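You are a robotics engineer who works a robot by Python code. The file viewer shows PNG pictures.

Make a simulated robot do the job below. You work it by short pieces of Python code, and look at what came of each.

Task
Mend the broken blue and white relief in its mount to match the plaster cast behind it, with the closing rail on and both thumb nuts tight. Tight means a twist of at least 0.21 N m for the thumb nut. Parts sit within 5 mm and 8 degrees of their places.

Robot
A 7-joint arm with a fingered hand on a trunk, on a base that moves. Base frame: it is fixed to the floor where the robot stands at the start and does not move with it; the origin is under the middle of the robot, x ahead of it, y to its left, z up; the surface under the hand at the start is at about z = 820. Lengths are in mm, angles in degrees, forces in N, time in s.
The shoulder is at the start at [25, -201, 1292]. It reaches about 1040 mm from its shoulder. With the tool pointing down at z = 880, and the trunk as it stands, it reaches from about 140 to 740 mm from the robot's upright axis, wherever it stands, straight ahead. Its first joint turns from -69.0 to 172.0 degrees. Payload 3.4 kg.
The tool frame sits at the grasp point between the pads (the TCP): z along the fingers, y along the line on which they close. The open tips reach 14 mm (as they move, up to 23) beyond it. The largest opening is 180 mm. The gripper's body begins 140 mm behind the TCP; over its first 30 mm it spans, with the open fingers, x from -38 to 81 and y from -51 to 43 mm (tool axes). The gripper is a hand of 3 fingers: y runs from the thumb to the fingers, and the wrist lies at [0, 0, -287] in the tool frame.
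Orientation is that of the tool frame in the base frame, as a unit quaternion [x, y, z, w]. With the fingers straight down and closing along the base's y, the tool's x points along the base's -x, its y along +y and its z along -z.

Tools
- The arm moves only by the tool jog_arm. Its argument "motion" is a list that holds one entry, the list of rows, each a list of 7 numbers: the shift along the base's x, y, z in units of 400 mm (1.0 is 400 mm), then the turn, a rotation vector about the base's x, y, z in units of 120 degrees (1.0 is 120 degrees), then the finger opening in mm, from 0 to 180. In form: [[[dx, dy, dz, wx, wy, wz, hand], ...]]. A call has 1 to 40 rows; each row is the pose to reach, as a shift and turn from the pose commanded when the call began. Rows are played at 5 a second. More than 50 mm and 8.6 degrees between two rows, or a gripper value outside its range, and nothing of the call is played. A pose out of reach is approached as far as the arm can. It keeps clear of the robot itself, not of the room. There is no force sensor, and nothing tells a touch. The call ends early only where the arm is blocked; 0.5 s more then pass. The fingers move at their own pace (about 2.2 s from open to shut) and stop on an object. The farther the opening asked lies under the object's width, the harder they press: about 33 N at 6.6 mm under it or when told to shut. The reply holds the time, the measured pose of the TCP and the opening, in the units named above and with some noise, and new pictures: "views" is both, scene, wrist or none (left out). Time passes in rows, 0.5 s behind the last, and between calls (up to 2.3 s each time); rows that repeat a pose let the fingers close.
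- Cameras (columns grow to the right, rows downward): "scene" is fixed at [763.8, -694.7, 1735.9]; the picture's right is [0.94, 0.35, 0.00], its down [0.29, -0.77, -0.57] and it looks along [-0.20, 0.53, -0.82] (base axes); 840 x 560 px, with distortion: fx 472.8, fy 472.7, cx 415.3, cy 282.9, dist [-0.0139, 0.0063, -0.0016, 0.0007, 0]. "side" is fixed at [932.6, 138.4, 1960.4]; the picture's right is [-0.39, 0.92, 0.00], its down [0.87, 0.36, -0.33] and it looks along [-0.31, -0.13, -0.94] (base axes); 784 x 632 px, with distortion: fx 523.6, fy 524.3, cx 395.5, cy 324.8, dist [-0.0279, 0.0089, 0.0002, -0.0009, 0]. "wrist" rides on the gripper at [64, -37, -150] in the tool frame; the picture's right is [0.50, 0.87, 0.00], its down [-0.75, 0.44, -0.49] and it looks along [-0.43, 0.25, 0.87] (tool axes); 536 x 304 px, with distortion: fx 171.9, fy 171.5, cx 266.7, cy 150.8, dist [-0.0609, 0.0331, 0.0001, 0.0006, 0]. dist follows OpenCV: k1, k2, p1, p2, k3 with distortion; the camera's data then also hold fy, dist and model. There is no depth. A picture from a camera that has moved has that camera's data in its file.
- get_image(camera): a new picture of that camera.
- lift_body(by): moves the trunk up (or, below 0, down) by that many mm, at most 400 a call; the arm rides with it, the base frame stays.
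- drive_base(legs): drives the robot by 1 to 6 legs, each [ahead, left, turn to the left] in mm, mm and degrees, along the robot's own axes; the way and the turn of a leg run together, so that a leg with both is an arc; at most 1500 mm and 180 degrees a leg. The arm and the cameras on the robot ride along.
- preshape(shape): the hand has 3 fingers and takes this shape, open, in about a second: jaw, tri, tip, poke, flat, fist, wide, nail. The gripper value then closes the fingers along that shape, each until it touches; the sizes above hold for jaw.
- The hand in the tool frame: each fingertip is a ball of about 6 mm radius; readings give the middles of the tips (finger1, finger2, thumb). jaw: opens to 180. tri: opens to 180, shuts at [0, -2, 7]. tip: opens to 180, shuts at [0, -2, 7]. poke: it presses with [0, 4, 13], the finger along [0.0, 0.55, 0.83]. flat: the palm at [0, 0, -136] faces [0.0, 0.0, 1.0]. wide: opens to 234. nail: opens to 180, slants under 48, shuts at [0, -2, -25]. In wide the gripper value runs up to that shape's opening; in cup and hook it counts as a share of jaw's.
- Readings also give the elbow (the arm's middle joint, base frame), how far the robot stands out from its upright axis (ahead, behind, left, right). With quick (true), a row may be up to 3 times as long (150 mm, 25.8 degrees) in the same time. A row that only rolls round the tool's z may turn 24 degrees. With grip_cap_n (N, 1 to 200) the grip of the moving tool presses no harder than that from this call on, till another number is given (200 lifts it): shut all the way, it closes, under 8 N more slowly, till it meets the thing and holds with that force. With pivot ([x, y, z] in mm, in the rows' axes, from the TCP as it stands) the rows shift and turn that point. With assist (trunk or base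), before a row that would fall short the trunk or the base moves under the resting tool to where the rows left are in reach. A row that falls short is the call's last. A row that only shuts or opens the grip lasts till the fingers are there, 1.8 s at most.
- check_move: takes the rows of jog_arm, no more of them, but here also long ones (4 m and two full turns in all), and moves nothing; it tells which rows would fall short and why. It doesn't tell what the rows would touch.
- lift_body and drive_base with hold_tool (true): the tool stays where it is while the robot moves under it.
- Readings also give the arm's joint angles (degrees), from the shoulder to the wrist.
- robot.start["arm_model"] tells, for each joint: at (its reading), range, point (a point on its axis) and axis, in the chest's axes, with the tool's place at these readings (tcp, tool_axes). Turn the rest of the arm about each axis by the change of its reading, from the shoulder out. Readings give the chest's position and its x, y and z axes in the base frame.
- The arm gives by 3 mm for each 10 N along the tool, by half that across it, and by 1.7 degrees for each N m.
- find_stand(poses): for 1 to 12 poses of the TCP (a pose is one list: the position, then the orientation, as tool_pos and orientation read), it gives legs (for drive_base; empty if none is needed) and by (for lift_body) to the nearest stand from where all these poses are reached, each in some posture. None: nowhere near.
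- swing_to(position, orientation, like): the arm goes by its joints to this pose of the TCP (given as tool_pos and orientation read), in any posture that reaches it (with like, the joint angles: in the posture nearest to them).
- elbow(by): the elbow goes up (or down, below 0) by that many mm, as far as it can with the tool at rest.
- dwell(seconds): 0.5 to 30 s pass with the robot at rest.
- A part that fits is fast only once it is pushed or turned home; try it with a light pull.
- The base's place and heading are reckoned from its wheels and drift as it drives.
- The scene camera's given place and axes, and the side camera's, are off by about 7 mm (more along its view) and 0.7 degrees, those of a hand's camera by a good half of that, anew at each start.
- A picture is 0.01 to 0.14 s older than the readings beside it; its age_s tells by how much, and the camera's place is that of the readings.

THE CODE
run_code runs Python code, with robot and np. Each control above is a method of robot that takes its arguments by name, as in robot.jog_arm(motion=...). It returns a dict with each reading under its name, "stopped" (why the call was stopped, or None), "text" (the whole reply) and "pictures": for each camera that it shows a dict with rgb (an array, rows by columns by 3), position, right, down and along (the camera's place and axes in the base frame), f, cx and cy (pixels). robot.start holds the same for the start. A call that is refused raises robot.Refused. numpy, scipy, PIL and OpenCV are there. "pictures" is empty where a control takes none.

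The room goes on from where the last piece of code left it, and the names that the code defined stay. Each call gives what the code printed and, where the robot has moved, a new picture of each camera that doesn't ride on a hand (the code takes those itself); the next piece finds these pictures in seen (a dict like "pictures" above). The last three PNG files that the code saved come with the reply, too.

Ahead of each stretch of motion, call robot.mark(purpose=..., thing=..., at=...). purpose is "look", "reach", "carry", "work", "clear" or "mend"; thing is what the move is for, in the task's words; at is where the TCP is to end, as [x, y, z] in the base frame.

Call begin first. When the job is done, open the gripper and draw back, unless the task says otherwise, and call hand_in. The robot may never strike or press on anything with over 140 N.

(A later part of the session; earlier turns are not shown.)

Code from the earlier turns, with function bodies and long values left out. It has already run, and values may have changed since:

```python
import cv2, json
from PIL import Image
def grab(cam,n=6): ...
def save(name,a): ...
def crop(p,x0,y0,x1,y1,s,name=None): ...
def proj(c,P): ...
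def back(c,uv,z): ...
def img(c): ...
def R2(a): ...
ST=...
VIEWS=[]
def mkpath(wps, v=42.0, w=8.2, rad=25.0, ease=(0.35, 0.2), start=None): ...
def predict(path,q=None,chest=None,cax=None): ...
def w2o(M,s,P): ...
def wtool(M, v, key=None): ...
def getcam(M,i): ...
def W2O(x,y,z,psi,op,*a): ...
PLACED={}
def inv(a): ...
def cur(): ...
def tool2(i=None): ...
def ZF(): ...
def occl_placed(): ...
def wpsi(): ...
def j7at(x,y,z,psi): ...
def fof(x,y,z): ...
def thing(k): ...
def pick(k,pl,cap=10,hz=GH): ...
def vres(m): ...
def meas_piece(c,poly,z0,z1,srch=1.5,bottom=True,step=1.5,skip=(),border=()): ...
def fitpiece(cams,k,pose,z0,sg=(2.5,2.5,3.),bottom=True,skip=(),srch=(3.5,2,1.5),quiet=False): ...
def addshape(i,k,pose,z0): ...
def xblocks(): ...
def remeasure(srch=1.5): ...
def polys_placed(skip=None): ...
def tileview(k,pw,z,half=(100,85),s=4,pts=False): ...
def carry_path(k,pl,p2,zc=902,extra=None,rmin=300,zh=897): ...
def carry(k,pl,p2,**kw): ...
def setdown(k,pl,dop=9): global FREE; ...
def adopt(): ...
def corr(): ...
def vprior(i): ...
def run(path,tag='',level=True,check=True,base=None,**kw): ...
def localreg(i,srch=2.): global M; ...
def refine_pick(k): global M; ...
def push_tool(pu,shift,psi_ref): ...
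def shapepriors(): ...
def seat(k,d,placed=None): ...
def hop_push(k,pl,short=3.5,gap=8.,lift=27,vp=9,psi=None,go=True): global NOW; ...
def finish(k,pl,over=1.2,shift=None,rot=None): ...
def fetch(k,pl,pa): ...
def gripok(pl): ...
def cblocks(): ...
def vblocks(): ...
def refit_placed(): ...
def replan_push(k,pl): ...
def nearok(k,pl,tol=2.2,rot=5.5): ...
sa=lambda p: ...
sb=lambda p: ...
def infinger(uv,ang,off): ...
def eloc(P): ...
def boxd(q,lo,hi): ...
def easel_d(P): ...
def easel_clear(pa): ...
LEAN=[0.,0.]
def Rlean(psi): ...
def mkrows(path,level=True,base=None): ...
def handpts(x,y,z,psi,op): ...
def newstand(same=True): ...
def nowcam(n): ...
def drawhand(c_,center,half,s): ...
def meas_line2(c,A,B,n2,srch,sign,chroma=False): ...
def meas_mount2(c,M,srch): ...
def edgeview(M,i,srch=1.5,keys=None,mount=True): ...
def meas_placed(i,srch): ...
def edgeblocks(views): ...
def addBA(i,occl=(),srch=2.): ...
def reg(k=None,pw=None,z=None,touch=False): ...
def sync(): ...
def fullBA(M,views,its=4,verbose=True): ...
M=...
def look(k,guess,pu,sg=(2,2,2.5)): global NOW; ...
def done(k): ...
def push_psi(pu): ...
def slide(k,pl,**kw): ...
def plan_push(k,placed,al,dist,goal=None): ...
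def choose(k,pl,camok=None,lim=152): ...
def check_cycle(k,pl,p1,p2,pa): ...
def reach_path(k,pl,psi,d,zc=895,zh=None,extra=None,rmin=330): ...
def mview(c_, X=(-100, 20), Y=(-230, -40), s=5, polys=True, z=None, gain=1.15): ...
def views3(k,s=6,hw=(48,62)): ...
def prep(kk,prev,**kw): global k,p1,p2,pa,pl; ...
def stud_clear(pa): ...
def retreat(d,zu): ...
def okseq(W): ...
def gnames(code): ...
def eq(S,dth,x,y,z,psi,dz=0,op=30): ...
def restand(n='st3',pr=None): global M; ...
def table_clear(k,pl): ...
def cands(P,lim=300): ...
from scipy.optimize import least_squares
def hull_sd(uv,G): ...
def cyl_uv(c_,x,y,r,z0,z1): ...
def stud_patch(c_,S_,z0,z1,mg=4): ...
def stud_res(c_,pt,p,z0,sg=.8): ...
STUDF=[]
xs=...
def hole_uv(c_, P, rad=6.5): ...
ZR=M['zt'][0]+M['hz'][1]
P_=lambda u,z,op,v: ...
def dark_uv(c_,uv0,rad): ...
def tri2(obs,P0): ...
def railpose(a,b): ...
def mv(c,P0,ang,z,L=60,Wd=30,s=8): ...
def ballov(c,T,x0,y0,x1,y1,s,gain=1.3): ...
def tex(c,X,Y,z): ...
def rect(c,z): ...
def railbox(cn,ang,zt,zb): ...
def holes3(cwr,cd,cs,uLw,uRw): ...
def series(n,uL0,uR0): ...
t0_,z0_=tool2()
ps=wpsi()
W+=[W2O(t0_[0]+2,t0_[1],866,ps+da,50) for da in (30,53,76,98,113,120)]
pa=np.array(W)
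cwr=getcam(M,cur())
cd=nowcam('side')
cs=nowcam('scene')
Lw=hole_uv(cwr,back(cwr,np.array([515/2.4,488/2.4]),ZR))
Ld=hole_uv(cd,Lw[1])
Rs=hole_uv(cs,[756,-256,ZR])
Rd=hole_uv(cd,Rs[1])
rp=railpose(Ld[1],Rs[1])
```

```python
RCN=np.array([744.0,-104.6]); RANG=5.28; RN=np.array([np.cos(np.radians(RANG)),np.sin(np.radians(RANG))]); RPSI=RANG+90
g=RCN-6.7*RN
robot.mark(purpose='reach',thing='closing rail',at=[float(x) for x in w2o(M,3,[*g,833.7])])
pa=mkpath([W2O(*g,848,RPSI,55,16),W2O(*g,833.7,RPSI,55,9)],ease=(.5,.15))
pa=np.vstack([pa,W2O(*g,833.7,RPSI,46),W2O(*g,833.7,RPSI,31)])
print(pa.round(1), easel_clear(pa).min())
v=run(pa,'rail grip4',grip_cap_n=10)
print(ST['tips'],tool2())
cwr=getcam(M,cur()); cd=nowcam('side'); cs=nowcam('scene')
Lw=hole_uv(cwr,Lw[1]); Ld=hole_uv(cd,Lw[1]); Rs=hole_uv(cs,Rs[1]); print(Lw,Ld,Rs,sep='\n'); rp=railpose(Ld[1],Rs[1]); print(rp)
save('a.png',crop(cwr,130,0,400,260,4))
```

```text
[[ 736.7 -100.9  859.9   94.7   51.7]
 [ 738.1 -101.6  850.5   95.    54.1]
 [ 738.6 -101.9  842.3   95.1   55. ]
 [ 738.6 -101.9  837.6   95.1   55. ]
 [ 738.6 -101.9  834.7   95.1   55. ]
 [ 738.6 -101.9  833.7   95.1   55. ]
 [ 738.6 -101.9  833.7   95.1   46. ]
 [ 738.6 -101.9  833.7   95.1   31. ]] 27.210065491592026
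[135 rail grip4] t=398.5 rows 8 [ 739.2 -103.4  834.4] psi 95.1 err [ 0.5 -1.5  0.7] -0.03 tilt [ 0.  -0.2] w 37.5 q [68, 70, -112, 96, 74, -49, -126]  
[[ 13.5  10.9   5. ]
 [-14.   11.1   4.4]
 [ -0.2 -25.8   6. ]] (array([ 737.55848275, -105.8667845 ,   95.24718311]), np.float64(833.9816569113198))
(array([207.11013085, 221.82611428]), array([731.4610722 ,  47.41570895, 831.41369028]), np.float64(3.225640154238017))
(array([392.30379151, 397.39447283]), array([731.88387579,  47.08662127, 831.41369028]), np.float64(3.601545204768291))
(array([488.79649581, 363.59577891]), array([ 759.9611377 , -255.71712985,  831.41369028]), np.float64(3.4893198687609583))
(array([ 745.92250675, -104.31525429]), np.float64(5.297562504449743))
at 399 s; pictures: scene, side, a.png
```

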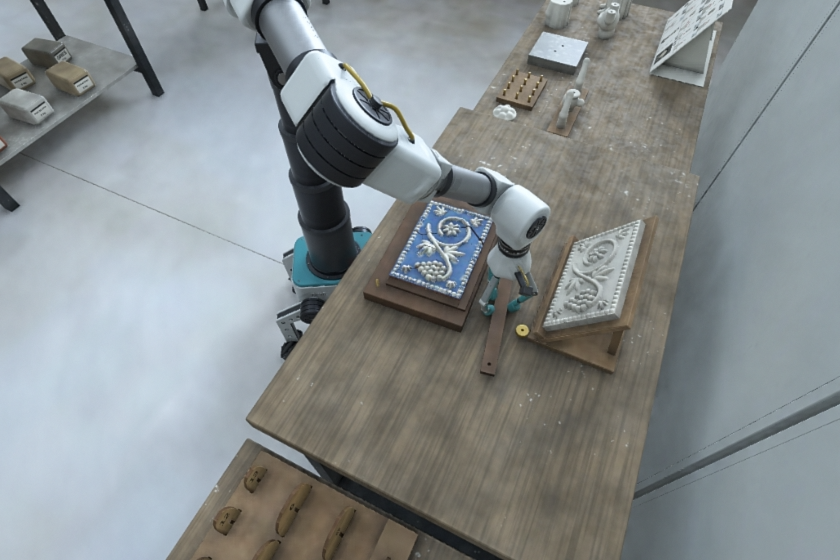

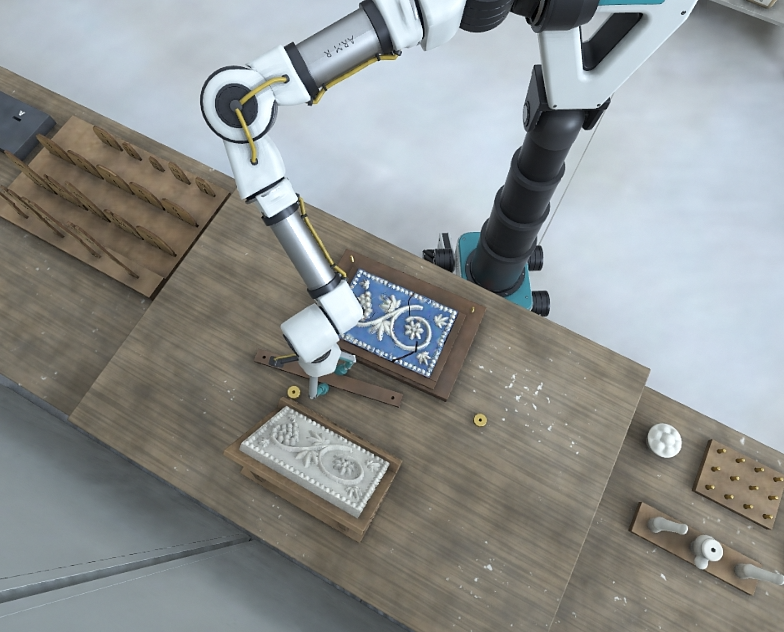

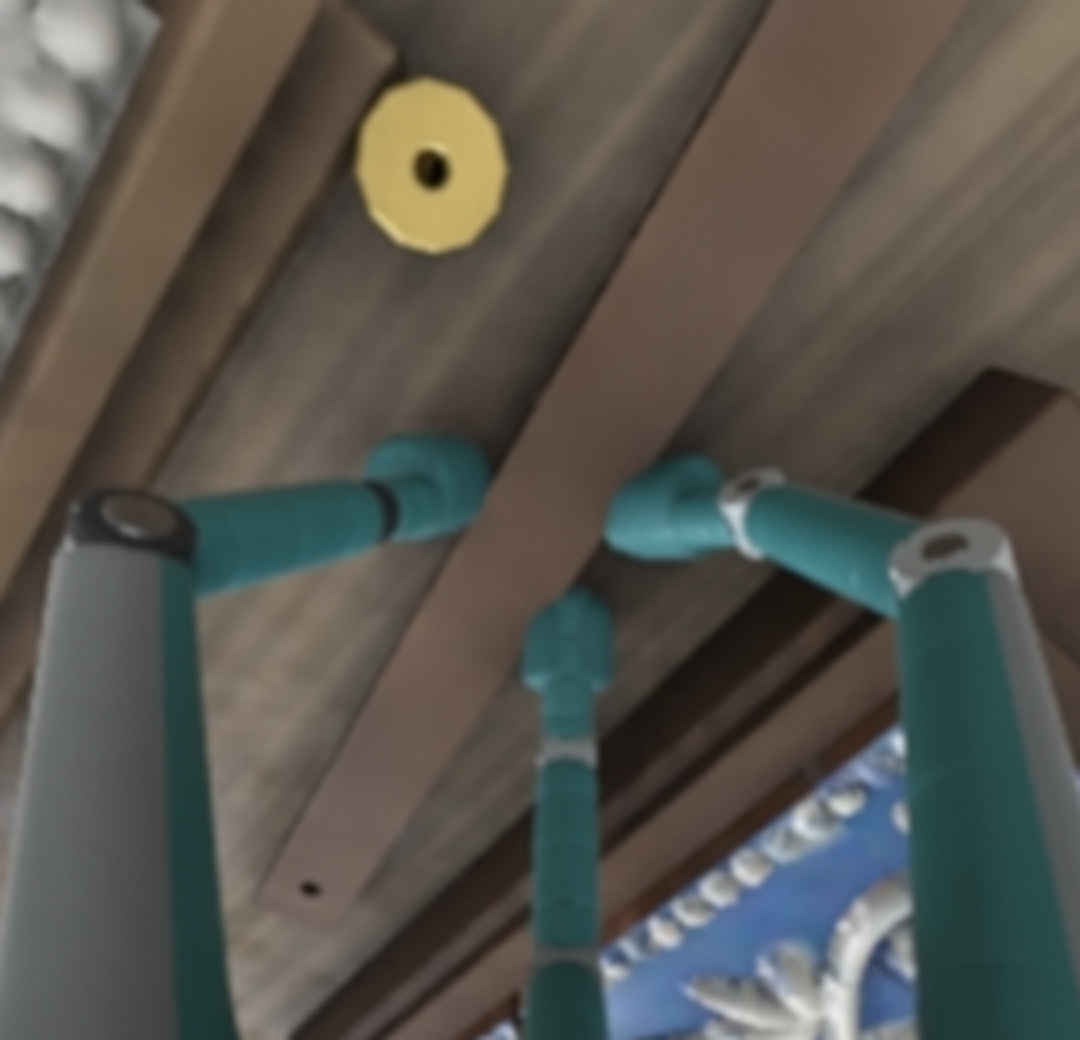

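```python
GRIPV=cur(); uLw=Lw[0].copy()
robot.mark(purpose='carry',thing='closing rail',at=[float(x) for x in w2o(M,3,[470,-14,884])])
pa=np.array([np.r_[ST['pos']+[0,0,dz],ST['psi'],31] for dz in (2,6,10,12)])
v=run(pa,'rail up',level=False)
print(ST['tips'],tool2())
cwr=getcam(M,cur()); cd=nowcam('side'); cs=nowcam('scene')
def dk(c,u,w=6,rad=4.):
    I=cv2.GaussianBlur(img(c).mean(2),(0,0),1.); I=I-cv2.GaussianBlur(I,(0,0),3); x,y=np.int32(np.round(u)); W=I[y-w:y+w+1,x-w:x+w+1]; j=np.unravel_index(W.argmin(),W.shape); return dark_uv(c,(x-w+j[1],y-w+j[0]),rad)
u1=dk(cwr,uLw); print(uLw,u1)
save('a.png',crop(cwr,130,0,400,260,4))
u=proj(cs,[740,-98,840]); save('c.png',crop(cs,int(u[0])-90,int(u[1])-100,int(u[0])+90,int(u[1])+100,5))
u=proj(cd,[740,-98,840]); save('b.png',crop(cd,int(u[0])-110,int(u[1])-70,int(u[0])+110,int(u[1])+70,5))
```

```text
[136 rail up] t=400.0 rows 4 [ 739.  -103.4  846.2] psi 95.1 err [ 0.2 -0.9  0.2] -0.05 tilt [ 0.  -0.3] w 36.6 q [68, 71, -111, 98, 74, -51, -126]  
[[ 11.8  12.4   4.9]
 [-12.   12.3   4.6]
 [ -0.2 -25.8   7. ]] (array([ 737.63299348, -106.20909821,   95.19542562]), np.float64(846.0600340219526))
[207.11013085 221.82611428] [207.19128395 221.39341239]
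at 400 s; pictures: scene, side, a.png, c.png, b.png
```

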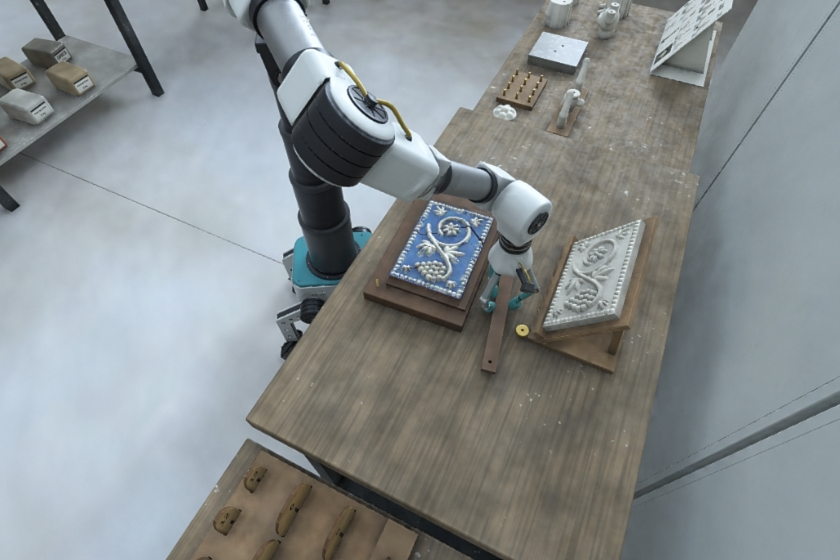

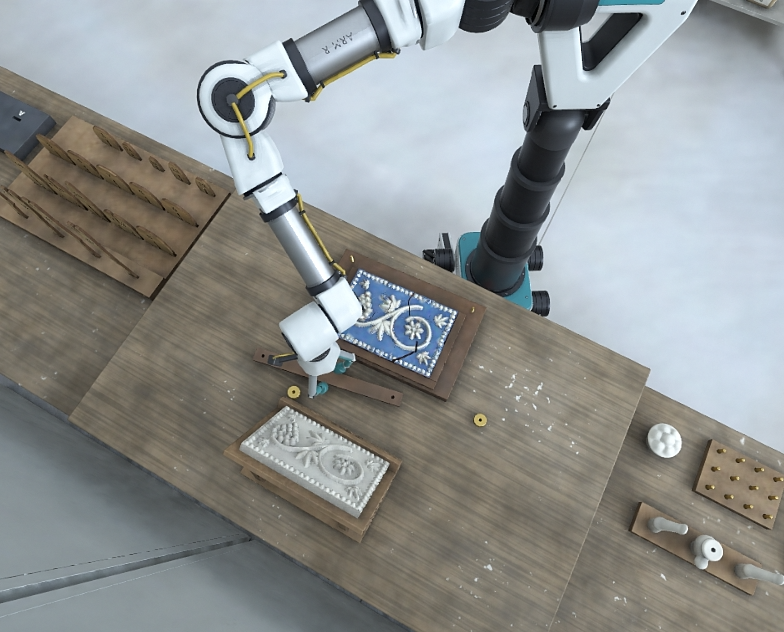

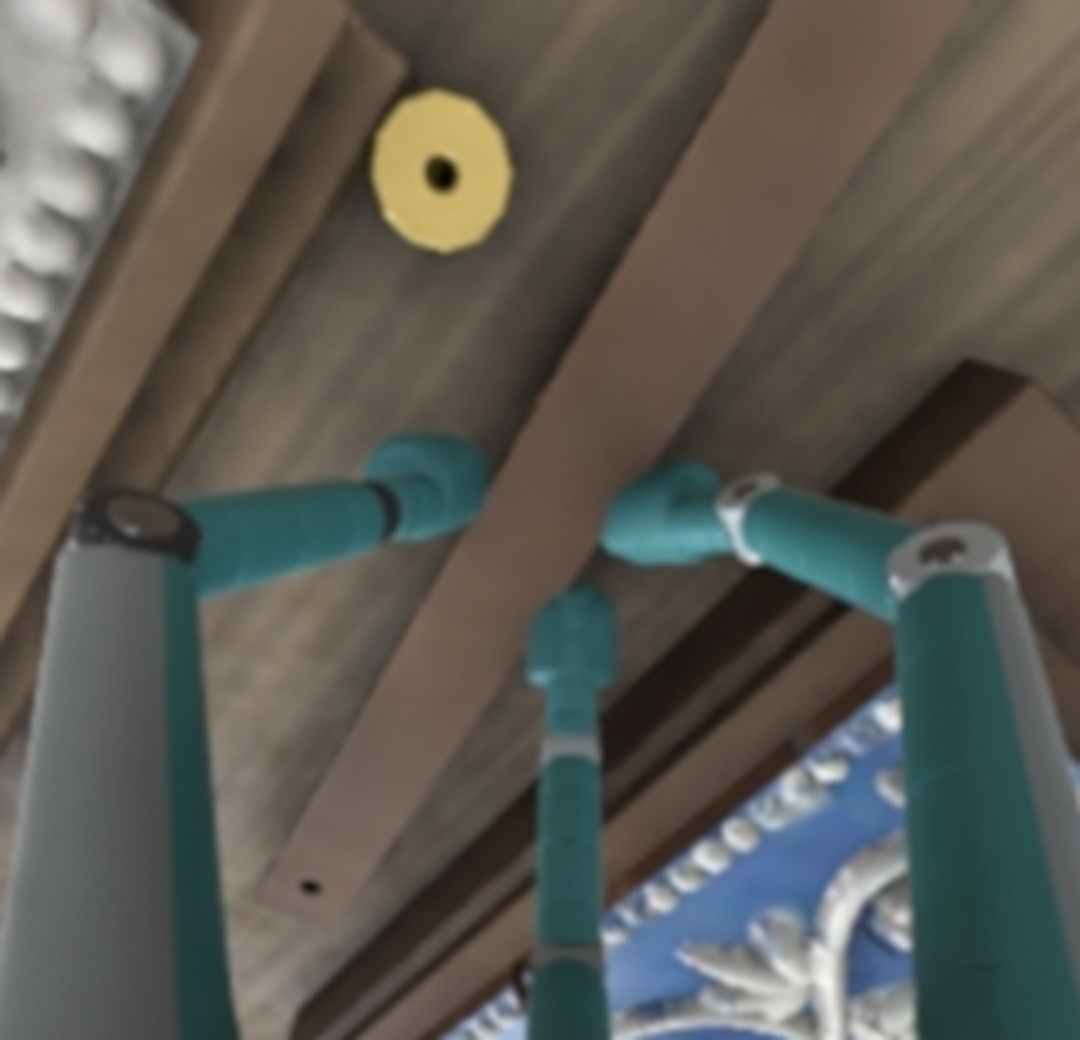

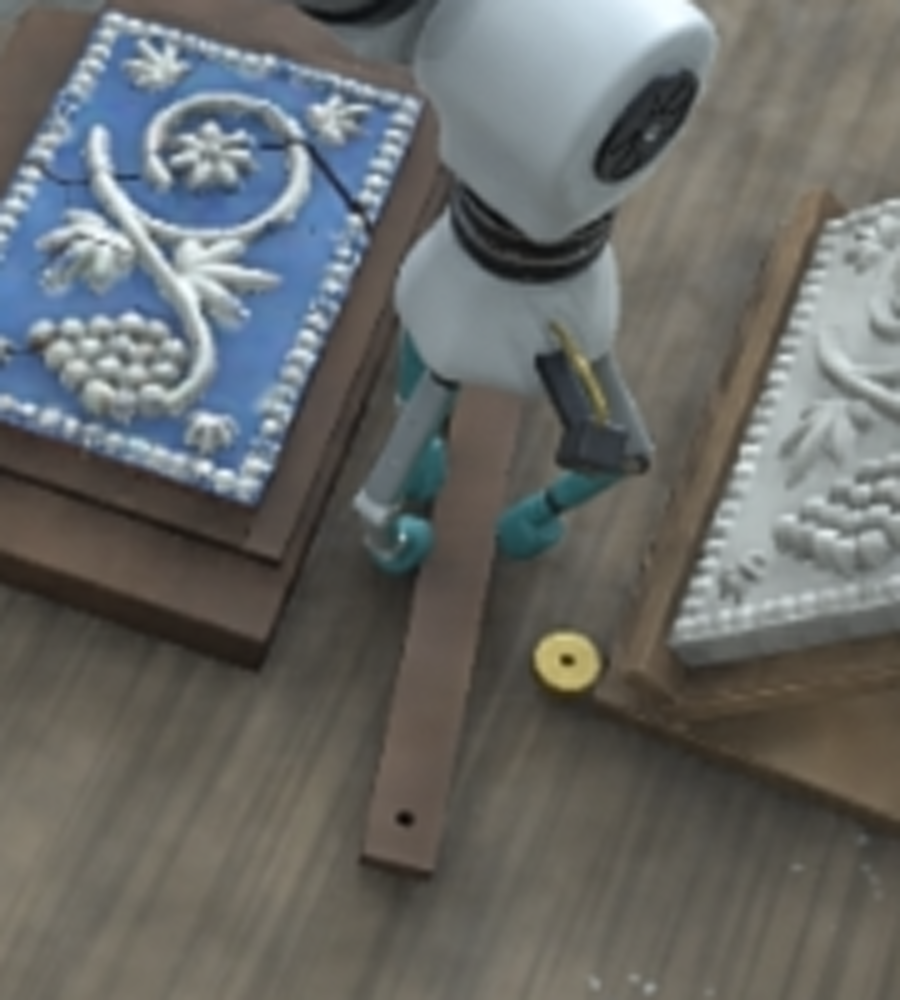

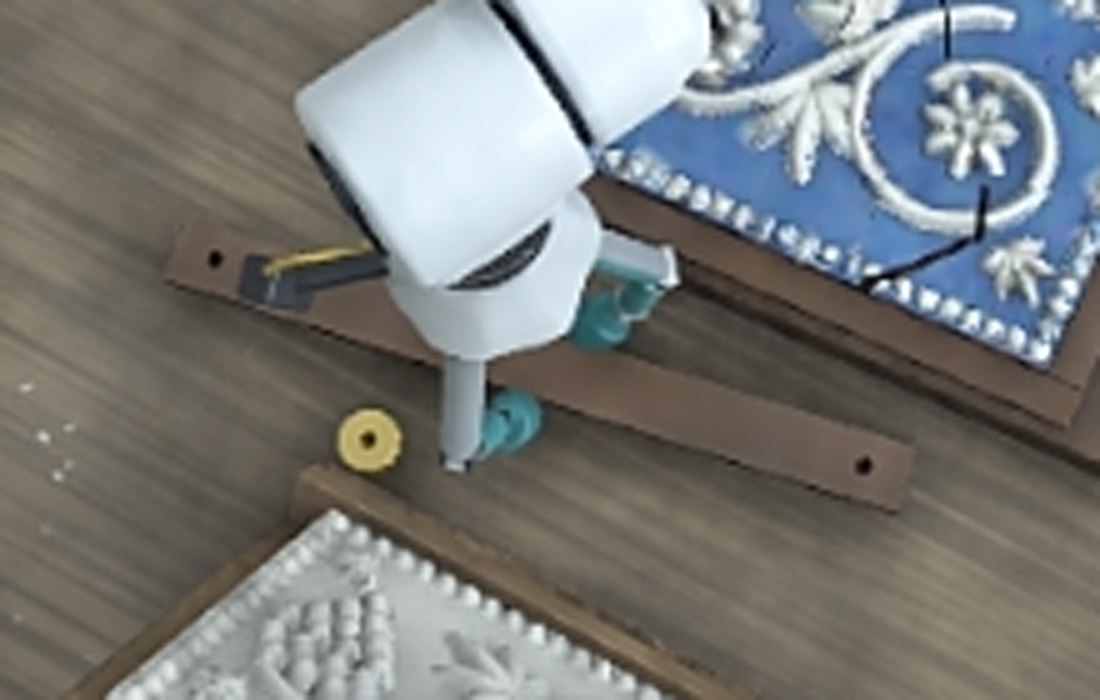

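```python
cwr['avg']=grab('wrist',10)['avg']; cd['avg']=grab('side',10)['avg']; cs['avg']=grab('scene',10)['avg']
def two(c1,c2,P):
    for it in range(3):
        u1=hole_uv(c1,P)[0]; u2=hole_uv(c2,P)[0]; P,res=tri2([(c1,u1),(c2,u2)],P)
    return P,res
PL,rl=two(cwr,cd,np.array([731.6,47.2,843.4])); PR,rr=two(cs,cd,np.array([760,-255.7,843.4])); print(PL,rl,PR,rr,np.linalg.norm(PL-PR),railpose(PL,PR))
def railprof(c,PL,PR,b0,b1,s=4,Wd=22):
    t=(PL-PR)/np.linalg.norm(PL-PR); n=np.cross(t,[0,0,1]); n/=np.linalg.norm(n); C=(PL+PR)/2
    A,B=np.meshgrid(np.arange(-Wd,Wd+.01,1/s),np.arange(b0,b1,.5),indexing='ij'); uv=proj(c,C+A[...,None]*n+B[...,None]*t)
    return cv2.remap(img(c),np.float32(uv[...,0]),np.float32(uv[...,1]),cv2.INTER_CUBIC).mean(1)
import matplotlib; matplotlib.use('Agg'); import matplotlib.pyplot as plt
fig,ax=plt.subplots(2,2,figsize=(12,8)); xs=np.arange(-22,22.01,.25); c135=getcam(M,135); L0,R0=np.array([731.6,47.3,ZR]),np.array([759.9,-255.7,ZR])
for a,(b0,b1) in zip(ax[0],[(-110,-60),(40,100)]):
    a.plot(xs,railprof(c135,L0,R0,b0,b1)[:,0],label='table'); a.plot(xs,railprof(cwr,PL,PR,b0,b1)[:,0],label='up'); a.grid(); a.legend()
ax[1,0].plot(xs,railprof(cd,PL,PR,70,135)[:,0]); ax[1,1].plot(xs,railprof(cs,PL,PR,-135,-60)[:,0]); ax[1,0].grid(); ax[1,1].grid()
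plt.tight_layout(); plt.savefig('a.png',dpi=90); plt.close()
```

```text
[731.94794357  47.3590764  842.37378206] [-0.15 -0.09  0.08 -0.27] [ 760.11530877 -255.72513086  842.93286273] [-0.02 -0.01 -0.02  0.03] 304.39078455651423 (array([ 746.03162617, -104.18302723]), np.float64(5.309576258638742))
Traceback (most recent call last):
  File "code184", line 11, in <module>
    import matplotlib; matplotlib.use('Agg'); import matplotlib.pyplot as plt
    ^^^^^^^^^^^^^^^^^
ModuleNotFoundError: No module named 'matplotlib'
at 400 s; pictures: none, as the robot has not moved
```

```python
from PIL import ImageDraw
def plot(series,name,W=1200,Hh=330,xr=(-22,22)):
    im=Image.new('RGB',(W,Hh*len(series)),'white'); d=ImageDraw.Draw(im)
    for k,ss in enumerate(series):
        lo=min(y.min() for x,y in ss); hi=max(y.max() for x,y in ss)
        for g_ in range(int(xr[0]),int(xr[1])+1):
            X_=(g_-xr[0])/(xr[1]-xr[0])*W; d.line([X_,k*Hh,X_,(k+1)*Hh],fill=(150,150,150) if g_%5==0 else (230,230,230))
        for (x,y),col in zip(ss,['red','blue','green','black','orange']):
            d.line(list(zip((x-xr[0])/(xr[1]-xr[0])*W,(k+1)*Hh-10-(y-lo)/(hi-lo)*(Hh-20))),fill=col,width=2)
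        d.text((5,k*Hh+5),'%.0f..%.0f'%(lo,hi),fill='black')
    im.save(name)
xs=np.arange(-22,22.01,.25); c135=getcam(M,135); L0,R0=np.array([731.6,47.3,ZR]),np.array([759.9,-255.7,ZR])
plot([[(xs,railprof(c135,L0,R0,b0,b1)[:,0]),(xs,railprof(cwr,PL,PR,b0,b1)[:,0])] for (b0,b1) in [(-100,-60),(40,100)]]+[[(xs,railprof(cd,PL,PR,70,135)[:,0]),(xs,railprof(cs,PL,PR,-135,-60)[:,0])]],'a.png')
```

```text
at 400 s; pictures: a.png
```

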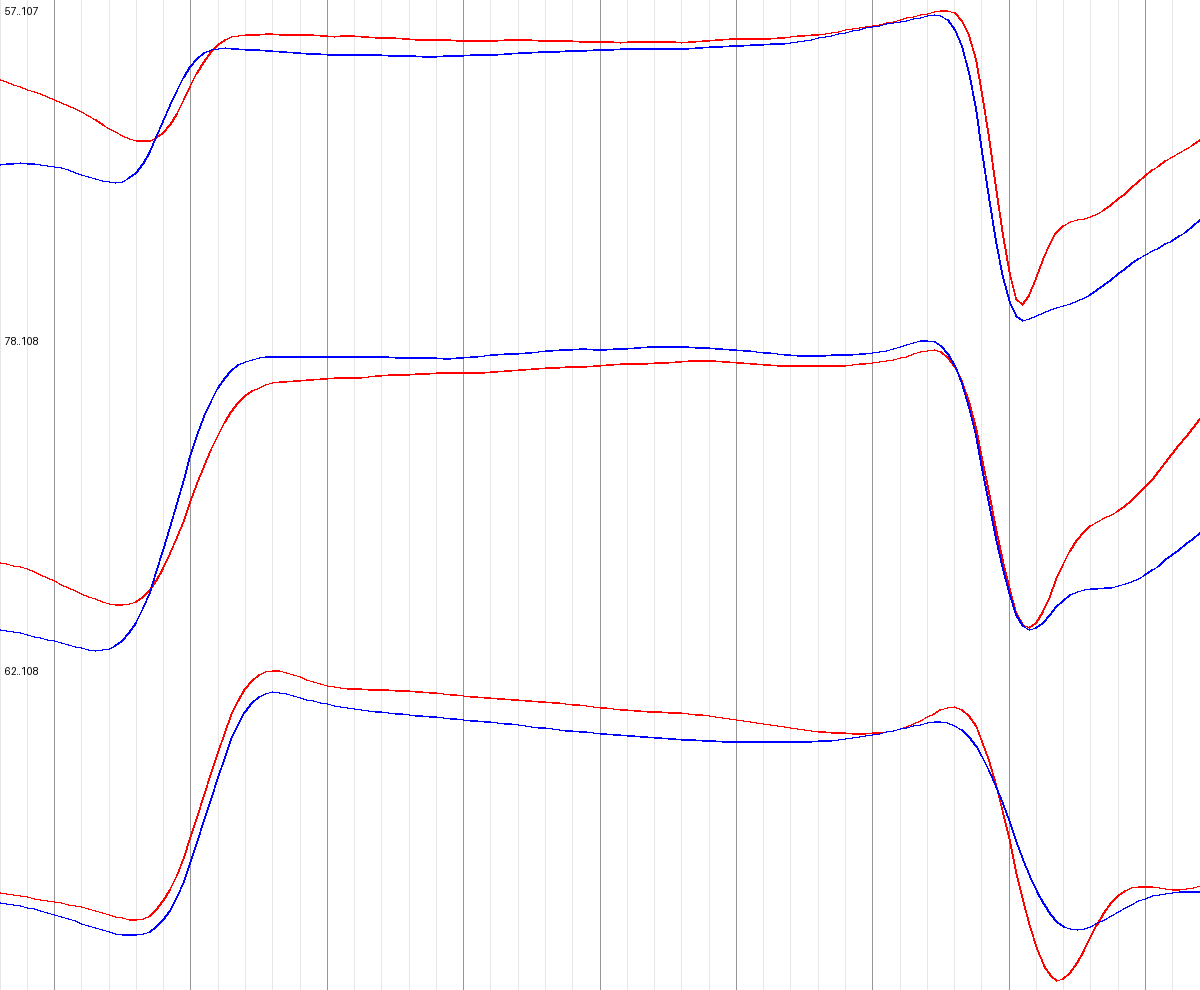

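```python
def railrect(c,PL,PR,b0,b1,s=8,Wd=22,roll=0.):
    t=(PL-PR)/np.linalg.norm(PL-PR); n=np.cross(t,[0,0,1]); n/=np.linalg.norm(n); up=np.cross(n,t); n=n*np.cos(np.radians(roll))-up*np.sin(np.radians(roll)); C=(PL+PR)/2
    A,B=np.meshgrid(np.arange(-Wd,Wd+.01,1/s),np.arange(b0,b1,1/s),indexing='ij'); uv=proj(c,C+A[...,None]*n+B[...,None]*t)
    return cv2.remap(img(c),np.float32(uv[...,0]),np.float32(uv[...,1]),cv2.INTER_CUBIC)
c134=getcam(M,134); La,Ra=np.array([729.8,47.2,ZR]),np.array([757.95,-256,ZR])
Ts=[railrect(c,a,b,135,185) for c,a,b in ((c134,La,Ra),(c135,L0,R0),(cwr,PL,PR))]
def redn(T): 
    q=(T[...,0]-T[...,1])/T.mean(2); return np.repeat(((q-.05)/.16*255)[...,None],3,2)
save('a.png',np.vstack([np.hstack(Ts)*1.5,np.hstack([redn(T) for T in Ts]),np.hstack([railrect(cs,PL,PR,-185,-135),railrect(cd,PL,PR,-185,-135),railrect(cd,PL,PR,135,185)])*1.5]))
for T in Ts:
    q=cv2.GaussianBlur((T[...,0]-T[...,1])/T.mean(2),(0,0),4); e=[]
    for a in np.arange(-11,11.1,2):
        p=q[int((a+22)*8)]; i0,i1=int(28*8),int(44*8); hi,lo=p[i0-16:i0].mean(),p[i1:i1+16].mean(); e.append(135+28+((p[i0:i1]-lo)/(hi-lo)).sum()/8)
    print(np.round(e,1),np.degrees(np.polyfit(np.arange(-11,11.1,2),e,1)[0]))
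```

```text
[172.5 172.6 171.7 171.6 172.  172.3 172.6 173.7 172.8 172.5 172.4 172.3] 1.3161757335732194
[171.1 171.3 171.2 171.9 172.4 172.8 173.6 172.3 172.1 172.6 172.3 172. ] 2.940257541256121
[172.7 172.4 172.  171.8 171.2 171.1 171.4 171.1 170.7 170.7 170.5 170.2] -5.981856366479681
at 400 s; pictures: a.png
```

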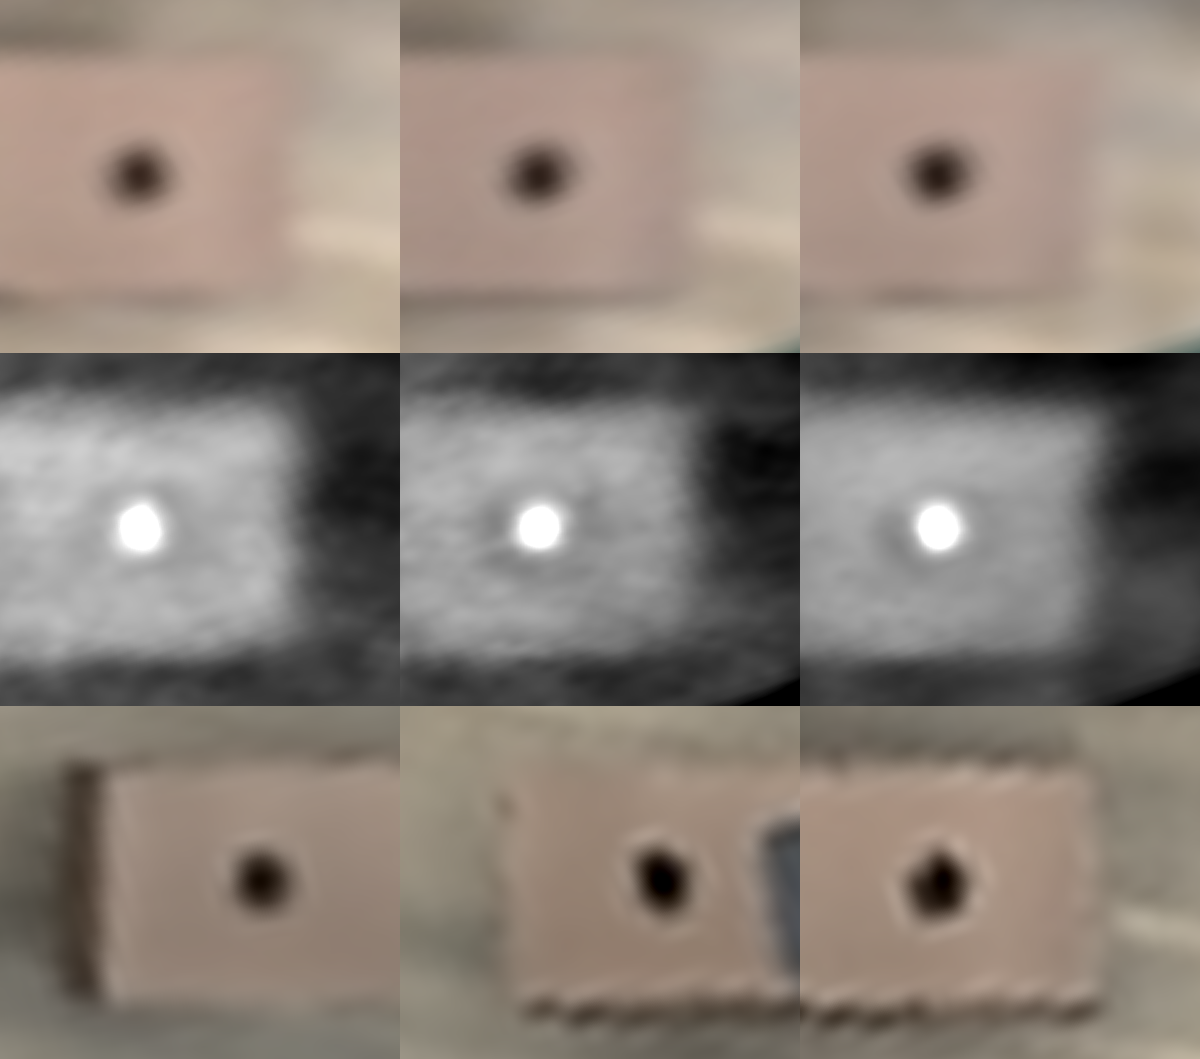

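```python
print(STUDF, ZF())
```

```text
[array([481.4916367 , 138.60962931,   3.26941405, 872.92598885]), array([ 471.94606906, -166.34539383,    3.24605806,  873.11289612])] 848.5122332245317
at 400 s; pictures: none, as the robot has not moved
```

```python
cdS=dict(cd); csS=dict(cs); cdS['avg']=grab('side',20)['avg']; csS['avg']=grab('scene',20)['avg']
def studov(c,p,half=10,s=18,gain=1.2,rr=3.):
    u=proj(c,[p[0],p[1],861]); x0,y0=np.int32(u.round())-half; x0=max(x0,0); y0=max(y0,0)
    I=img(c); T=np.zeros((2*half,2*half,3),np.float32); W_=I[y0:y0+2*half,x0:x0+2*half]; T[:W_.shape[0],:W_.shape[1]]=W_
    a=np.clip(cv2.resize(T,None,fx=s,fy=s,interpolation=cv2.INTER_CUBIC)*gain,0,255).astype(np.uint8).copy()
    for q in (cyl_uv(c,p[0],p[1],rr,ZF(),p[3])-[x0,y0]+.5)*s-.5: cv2.circle(a,tuple(np.int32(q.round())),1,(255,0,0),-1)
    return a
rows=[]
for p in STUDF:
    rows.append(np.hstack([studov(c,p,10,15) for c in (cdS,csS)]+[studov(c,p,20,7.5) for c in (c134,cwr)]))
    for c in (cdS,csS):
        pt=stud_patch(c,p[:2],ZF(),p[3],4)
        f=least_squares(lambda x:stud_res(c,pt,[x[0],x[1],x[2],p[3]],ZF(),.7),[p[0],p[1],3.]); print((f.x-np.r_[p[:2],0]).round(2),np.sqrt(np.mean(f.fun**2)).round(3))
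save('a.png',np.vstack(rows))
```

```text
[-1.01 -0.92  3.74] 0.075
[ -1.14 -11.62   8.38] 0.446
[-0.14 -1.04  4.46] 0.077
[0.1  0.27 3.85] 0.084
at 400 s; pictures: a.png
```

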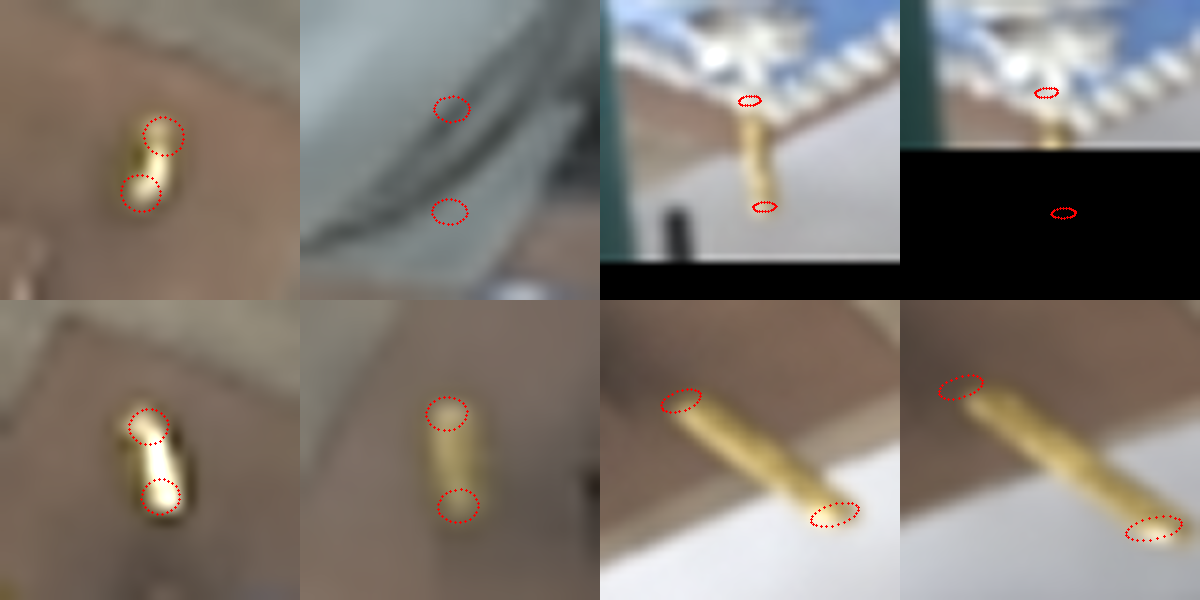

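```python
def toolP(i=None):
    i=cur() if i is None else i; return wtool(M,VIEWS[i],'v%d'%i)
pp,Rr_=toolP(); HL,HR=(PL-pp)@Rr_,(PR-pp)@Rr_; print(HL,HR)
LEAN[:]=[90,3.5]
t0_,z0_=tool2()
pa=mkpath([W2O(t0_[0]-2,t0_[1]+1,905,wpsi(),31,20),W2O(503,-16,901,88.1,31,34)],rad=22,ease=(.3,.12))
print(len(pa),pa.round(0)[:,:4].tolist())
Q=predict(pa); print(Q[-1].round())
v=run(pa,'rail near studs')
cwr=getcam(M,cur()); cd=nowcam('side'); cs=nowcam('scene'); print(ST['tips'],dk(cwr,uLw))
save('a.png',crop(cwr,0,0,536,304,2.4))
```

```text
[-153.46908371   -8.24543973    2.88887005] [150.919396    -8.85171604   3.90650132]
13 [[739.0, -103.0, 852.0, 95.0], [738.0, -103.0, 864.0, 95.0], [738.0, -102.0, 883.0, 95.0], [726.0, -98.0, 903.0, 95.0], [696.0, -86.0, 904.0, 94.0], [664.0, -74.0, 904.0, 93.0], [633.0, -62.0, 903.0, 92.0], [602.0, -50.0, 903.0, 91.0], [570.0, -38.0, 902.0, 90.0], [541.0, -26.0, 902.0, 89.0], [520.0, -18.0, 901.0, 88.0], [508.0, -14.0, 901.0, 88.0], [504.0, -12.0, 901.0, 88.0]]
[  62.   81. -118.  139.   40.  -62.  -80.    0.]
[137 rail near studs] t=403.4 rows 13 [503.2 -11.6 902.5] psi 88.3 err [-1.3  0.4  1.5] 0.3 tilt [3.5 0.3] w 37.2 q [62, 81, -121, 141, 32, -63, -75]  
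[[ 12.4  11.7   4.1]
 [-11.5  12.2   4.2]
 [  0.  -26.7   6.4]] [207.27043183 222.28363659]
at 403 s; pictures: scene, side, a.png
```

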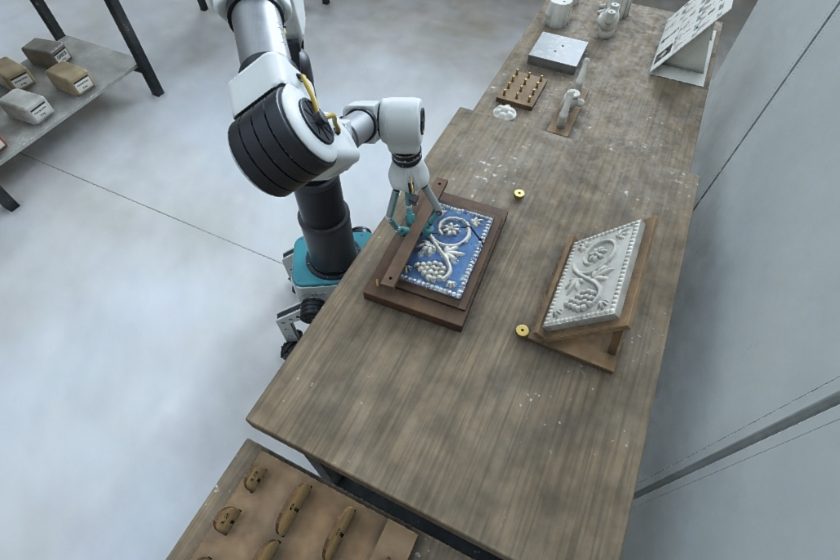

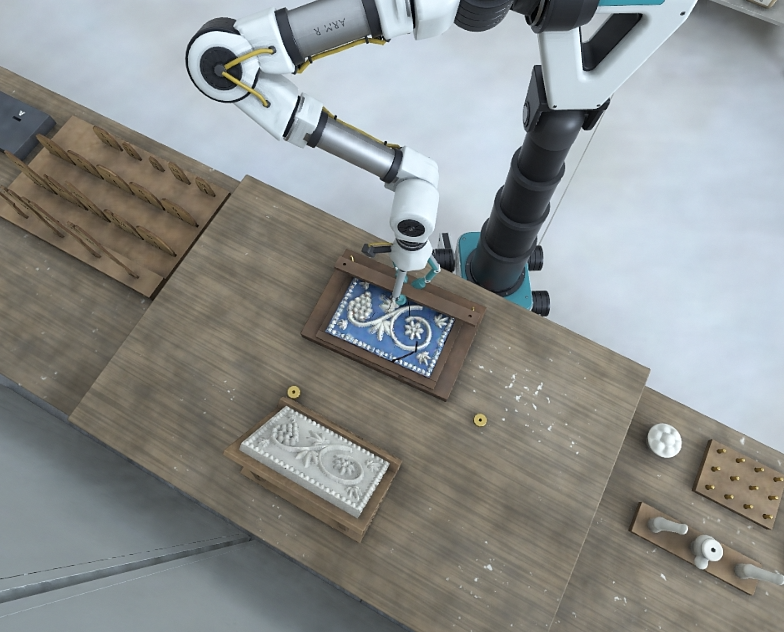

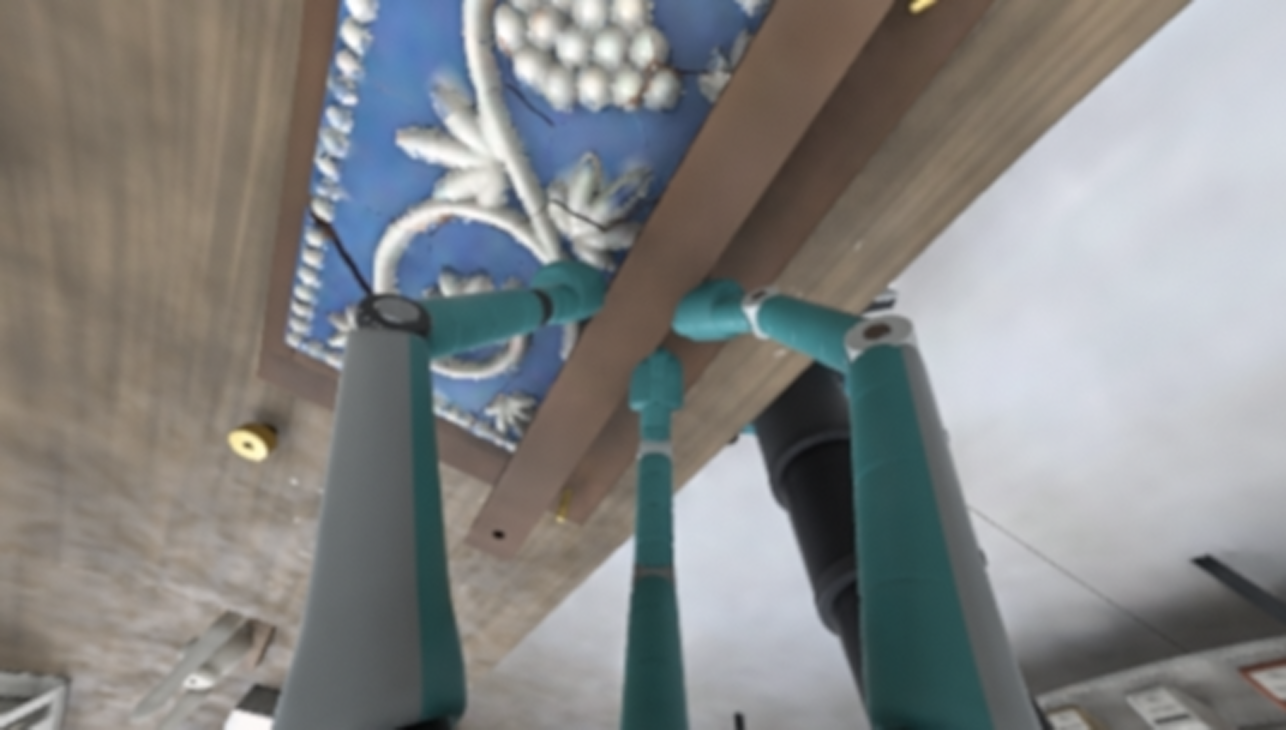

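```python
def fresh(n=10):
    cw_=getcam(M,cur()); cw_['avg']=grab('wrist',n)['avg']; cd_=getcam(M,'D'); cd_['avg']=grab('side',n)['avg']; cs_=getcam(M,'S'); cs_['avg']=grab('scene',n)['avg']; return cw_,cd_,cs_
cwr,cd,cs=fresh()
pp,Rr_=toolP(); eL,eR=pp+Rr_@HL,pp+Rr_@HR; print('pred',eL,eR)
def multi(cams,P):
    P=np.array(P,float)
    for it in range(3):
        obs=[(c,hole_uv(c,P)[0]) for c in cams]; P,res=tri2(obs,P)
    return P,res
print(multi([cd,cs],eL),multi([cd,cwr],eL),multi([cd,cs,cwr],eL),multi([cd,cs],eR),sep='\n')
rows=[]
for p in STUDF: rows.append(np.hstack([studov(c,p,12,16) for c in (cd,cs,cwr)]))
save('a.png',np.vstack(rows))
```

```text
pred [514.74575948 137.4764271  900.57411396] [ 507.04738495 -166.80324167  897.6813772 ]
(array([513.80025626, 137.44385416, 900.63159251]), array([-0.09,  0.18, -0.2 , -0.13]))
(array([513.90625762, 137.46214667, 901.8637691 ]), array([-0.02,  0.04,  0.02,  0.02]))
(array([514.01060576, 137.3600629 , 901.69081341]), array([-0.09,  0.09, -0.11, -0.4 ,  0.02, -0.15]))
(array([ 506.28021494, -167.09469752,  896.89133159]), array([-0.04,  0.08, -0.07, -0.05]))
at 403 s; pictures: a.png
```

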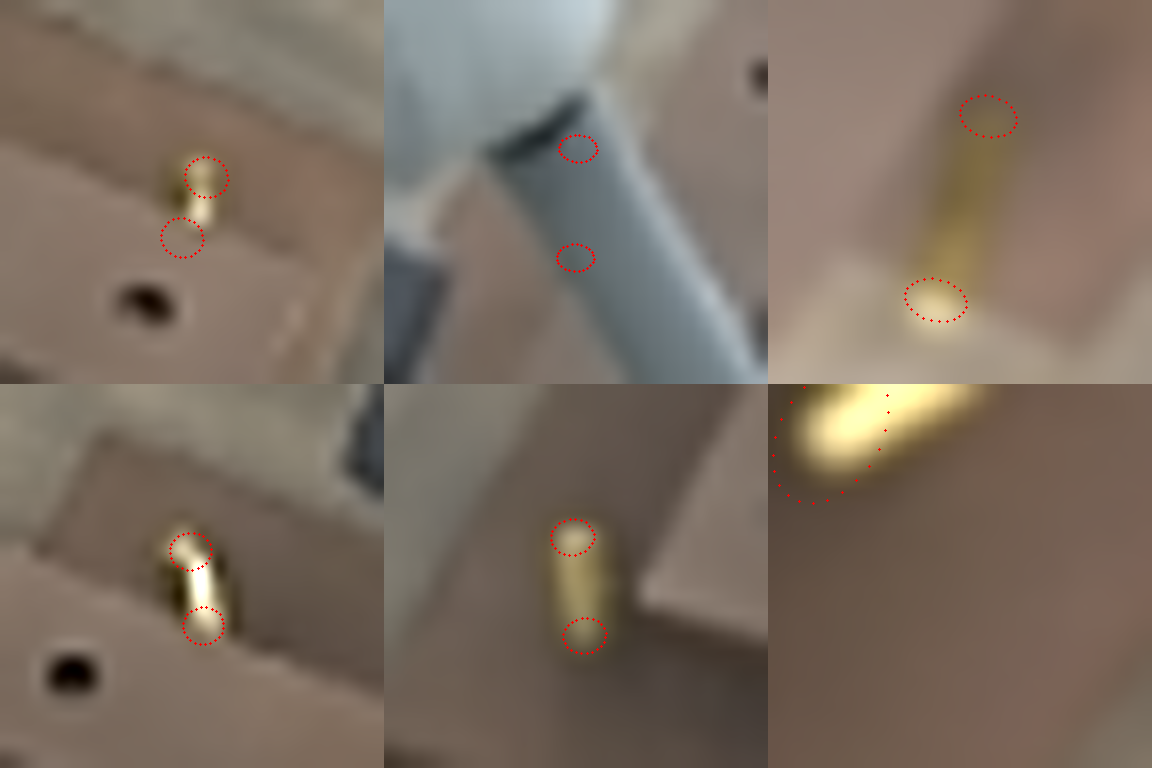

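```python
PL,_=multi([cd,cs],eL); PR,_=multi([cd,cs],eR)
def railpoly(PL,PR,m=3):
    t=(PL-PR)[:2]/np.linalg.norm((PL-PR)[:2]); n=np.array([t[1],-t[0]]); C=(PL+PR)[:2]/2
    return np.array([C+a*n+b*t for a,b in [(-15-m,-171-m),(-15-m,171+m),(15+m,171+m),(15+m,-171-m)]])
def regrail(PL,PR):
    v=VIEWS[cur()]; z=(PL[2]+PR[2])/2; v['extra']=(railpoly(PL,PR),z-14,z+3); v['touch']=None; v['placed']=list(PLACED); v['occl']=occl_placed()+[v['extra']]; localreg(cur(),2.5)
m0=M['v%d'%cur()].copy(); print(m0)
regrail(PL,PR)
c_=getcam(M,cur()); c_['avg']=cwr['avg']; cwr=c_
print(multi([cd,cwr],eL),multi([cs,cwr],eL),hole_uv(cwr,PL)[1]-PL)
def edges_at(c,PL,PR,b0,b1):
    pr=railprof(c,PL,PR,b0,b1); q=pr[:,0]-pr[:,2]; xs=np.arange(-22,22.01,.25); out=[]
    for sgn in(-1,1):
        for ch in (pr[:,0],):
            g=np.abs(np.gradient(ch)); w=np.where(np.abs(xs-sgn*15)<2.2,g,0); w=np.clip(w-.4*w.max(),0,None); out.append((w*xs).sum()/w.sum())
    return np.round(out,2)
for b in [(-120,-95),(-95,-70),(-70,-40),(45,80),(80,120),(120,145)]: print(b,edges_at(cwr,PL,PR,*b),edges_at(cd,PL,PR,*b),edges_at(cs,PL,PR,*b))
rows=[]
for p in STUDF:
    rows.append(studov(cwr,p,14,18))
    pt=stud_patch(cwr,p[:2],ZF(),p[3],4)
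    f=least_squares(lambda x:stud_res(cwr,pt,[x[0],x[1],x[2],p[3]],ZF(),.8),[p[0],p[1],3.]); print((f.x-np.r_[p[:2],0]).round(2),np.sqrt(np.mean(f.fun**2)).round(3))
save('a.png',np.hstack(rows))
```

```text
[ 0.47011838 -0.15374777 -0.52839474  0.          0.          0.        ]
   reg (1, (0, 39), 10) [ 0.09 -0.32 -1.47  0.15 -0.03 -0.1 ]
(array([513.73709829, 137.44897538, 901.20327437]), array([-0.04,  0.07,  0.04,  0.04])) (array([513.97022981, 137.21460832, 901.19021502]), array([-0.15, -0.21, -0.06, -0.13])) [-0.05391264  0.76311697  0.        ]
(-120, -95) [-15.43  13.98] [-14.68  14.95] [-14.53  15.38]
(-95, -70) [-15.42  13.94] [-14.62  14.78] [-14.43  15.44]
(-70, -40) [-15.37  14.33] [-14.53  14.95] [-14.49  15.25]
(45, 80) [-15.03  14.62] [-14.54  15.06] [-14.26  15.47]
(80, 120) [-14.99  14.45] [-14.33  15.17] [-13.94  15.28]
(120, 145) [-15.13  15.99] [-14.43  15.08] [-15.16  14.91]
[-1.03  2.63  4.04] 0.104
[-0.59 -1.51  3.63] 0.066
at 403 s; pictures: a.png
```

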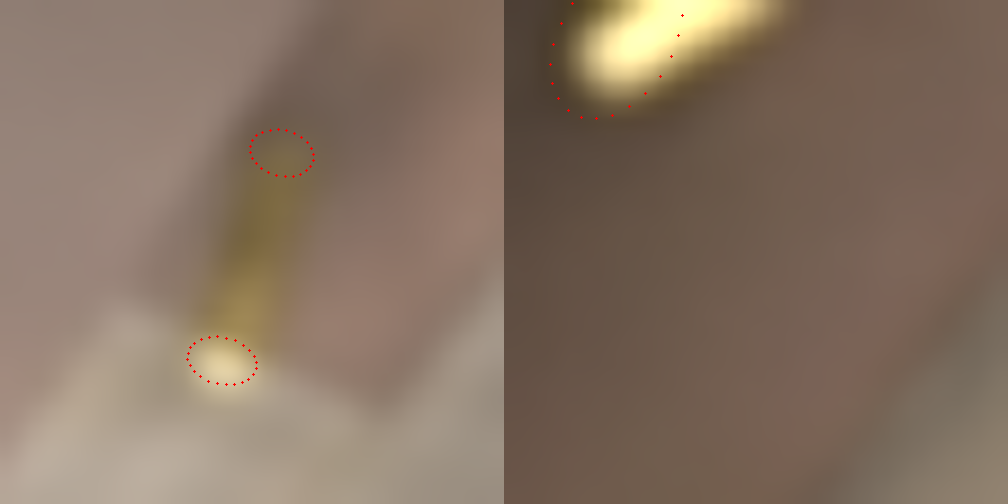

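```python
def endslant(c,PL,PR):
    T=railrect(c,PL,PR,135,185); q=cv2.GaussianBlur((T[...,0]-T[...,1])/T.mean(2),(0,0),4); e=[]
    for a in np.arange(-11,11.1,2):
        p=q[int((a+22)*8)]; i0,i1=int(28*8),int(44*8); hi,lo=p[i0-16:i0].mean(),p[i1:i1+16].mean(); e.append(135+28+((p[i0:i1]-lo)/(hi-lo)).sum()/8)
    return np.round(np.mean(e),1),np.round(np.degrees(np.polyfit(np.arange(-11,11.1,2),e,1)[0]),1)
PLm=multi([cd,cs,cwr],eL)[0]; print(PLm,endslant(cwr,PLm,PR))
SL=np.array([481.45,138.45]); SR=np.array([471.95,-166.35]); ZS=873.0
def railmove(PL,PR,tL,tR,dz):
    # tool pose that takes the holes PL,PR to tL,tR (mid point and direction)
    t0_,z0_=tool2(); a0=railpose(PL,PR); a1=railpose(tL,tR); da=a1[1]-a0[1]
    return W2O(*(a1[0]+R2(da)@(t0_[:2]-a0[0])),z0_+dz,wpsi()+da,31)
tg=np.array(railmove(PLm,PR,SL+[.2,0],SR+[.2,0],ZS+2.5+11-PR[2])); print(tg,ST['pos'],ST['psi'])
mid=tg.copy(); mid[0]+=10; mid[2]+=7
pa=mkpath([(*mid,14),(*tg,8)],ease=(.35,.12)); print(pa.round(1))
v=run(pa,'rail over studs',level=False)
cwr,cd,cs=fresh(); print(ST['tips'],dk(cwr,uLw))
pp,Rr_=toolP(); eL,eR=pp+Rr_@HL,pp+Rr_@HR
print(multi([cd,cwr],eL),multi([cd,cs],eR),sep='\n')
u=proj(cs,[477,-14,880]); save('c.png',crop(cs,int(u[0])-60,int(u[1])-65,int(u[0])+60,int(u[1])+75,7))
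u=proj(cd,[477,-14,880]); save('b.png',crop(cd,int(u[0])-85,int(u[1])-50,int(u[0])+85,int(u[1])+50,7))
save('a.png',crop(cwr,130,0,400,260,4))
```

```text
[513.85403787 137.41741329 901.08420554] (np.float32(172.7), np.float64(-0.3))
[470.06667835 -10.94878512 890.64873953  87.79855898  31.        ] [503.23786751 -11.96970007 901.04007112] 88.15900825344511
[[499.5 -11.8 900.5  88.1  31. ]
 [492.2 -11.5 899.4  88.   31. ]
 [482.5 -11.1 897.5  87.8  31. ]
 [476.  -10.9 894.8  87.8  31. ]
 [472.7 -10.9 892.5  87.8  31. ]
 [470.7 -10.9 891.1  87.8  31. ]
 [470.1 -10.9 890.6  87.8  31. ]]
[138 rail over studs] t=405.0 rows 7 [471.2 -11.2 891.7] psi 88.3 err [ 1.2 -0.3  1. ] 0.49 tilt [3.6 0.1] w 37.1 q [58, 80, -123, 142, 24, -63, -70]  
[[ 10.9  11.    4.2]
 [-12.5  11.1   3.5]
 [ -0.2 -26.3   7.1]] [206.57402596 221.25096075]
(array([482.31631868, 137.75241735, 889.85613363]), array([ 0.02, -0.03, -0.02, -0.02]))
(array([ 473.22746948, -166.44764041,  887.81596148]), array([-0.02,  0.05, -0.04, -0.03]))
at 405 s; pictures: scene, side, c.png, b.png, a.png
```

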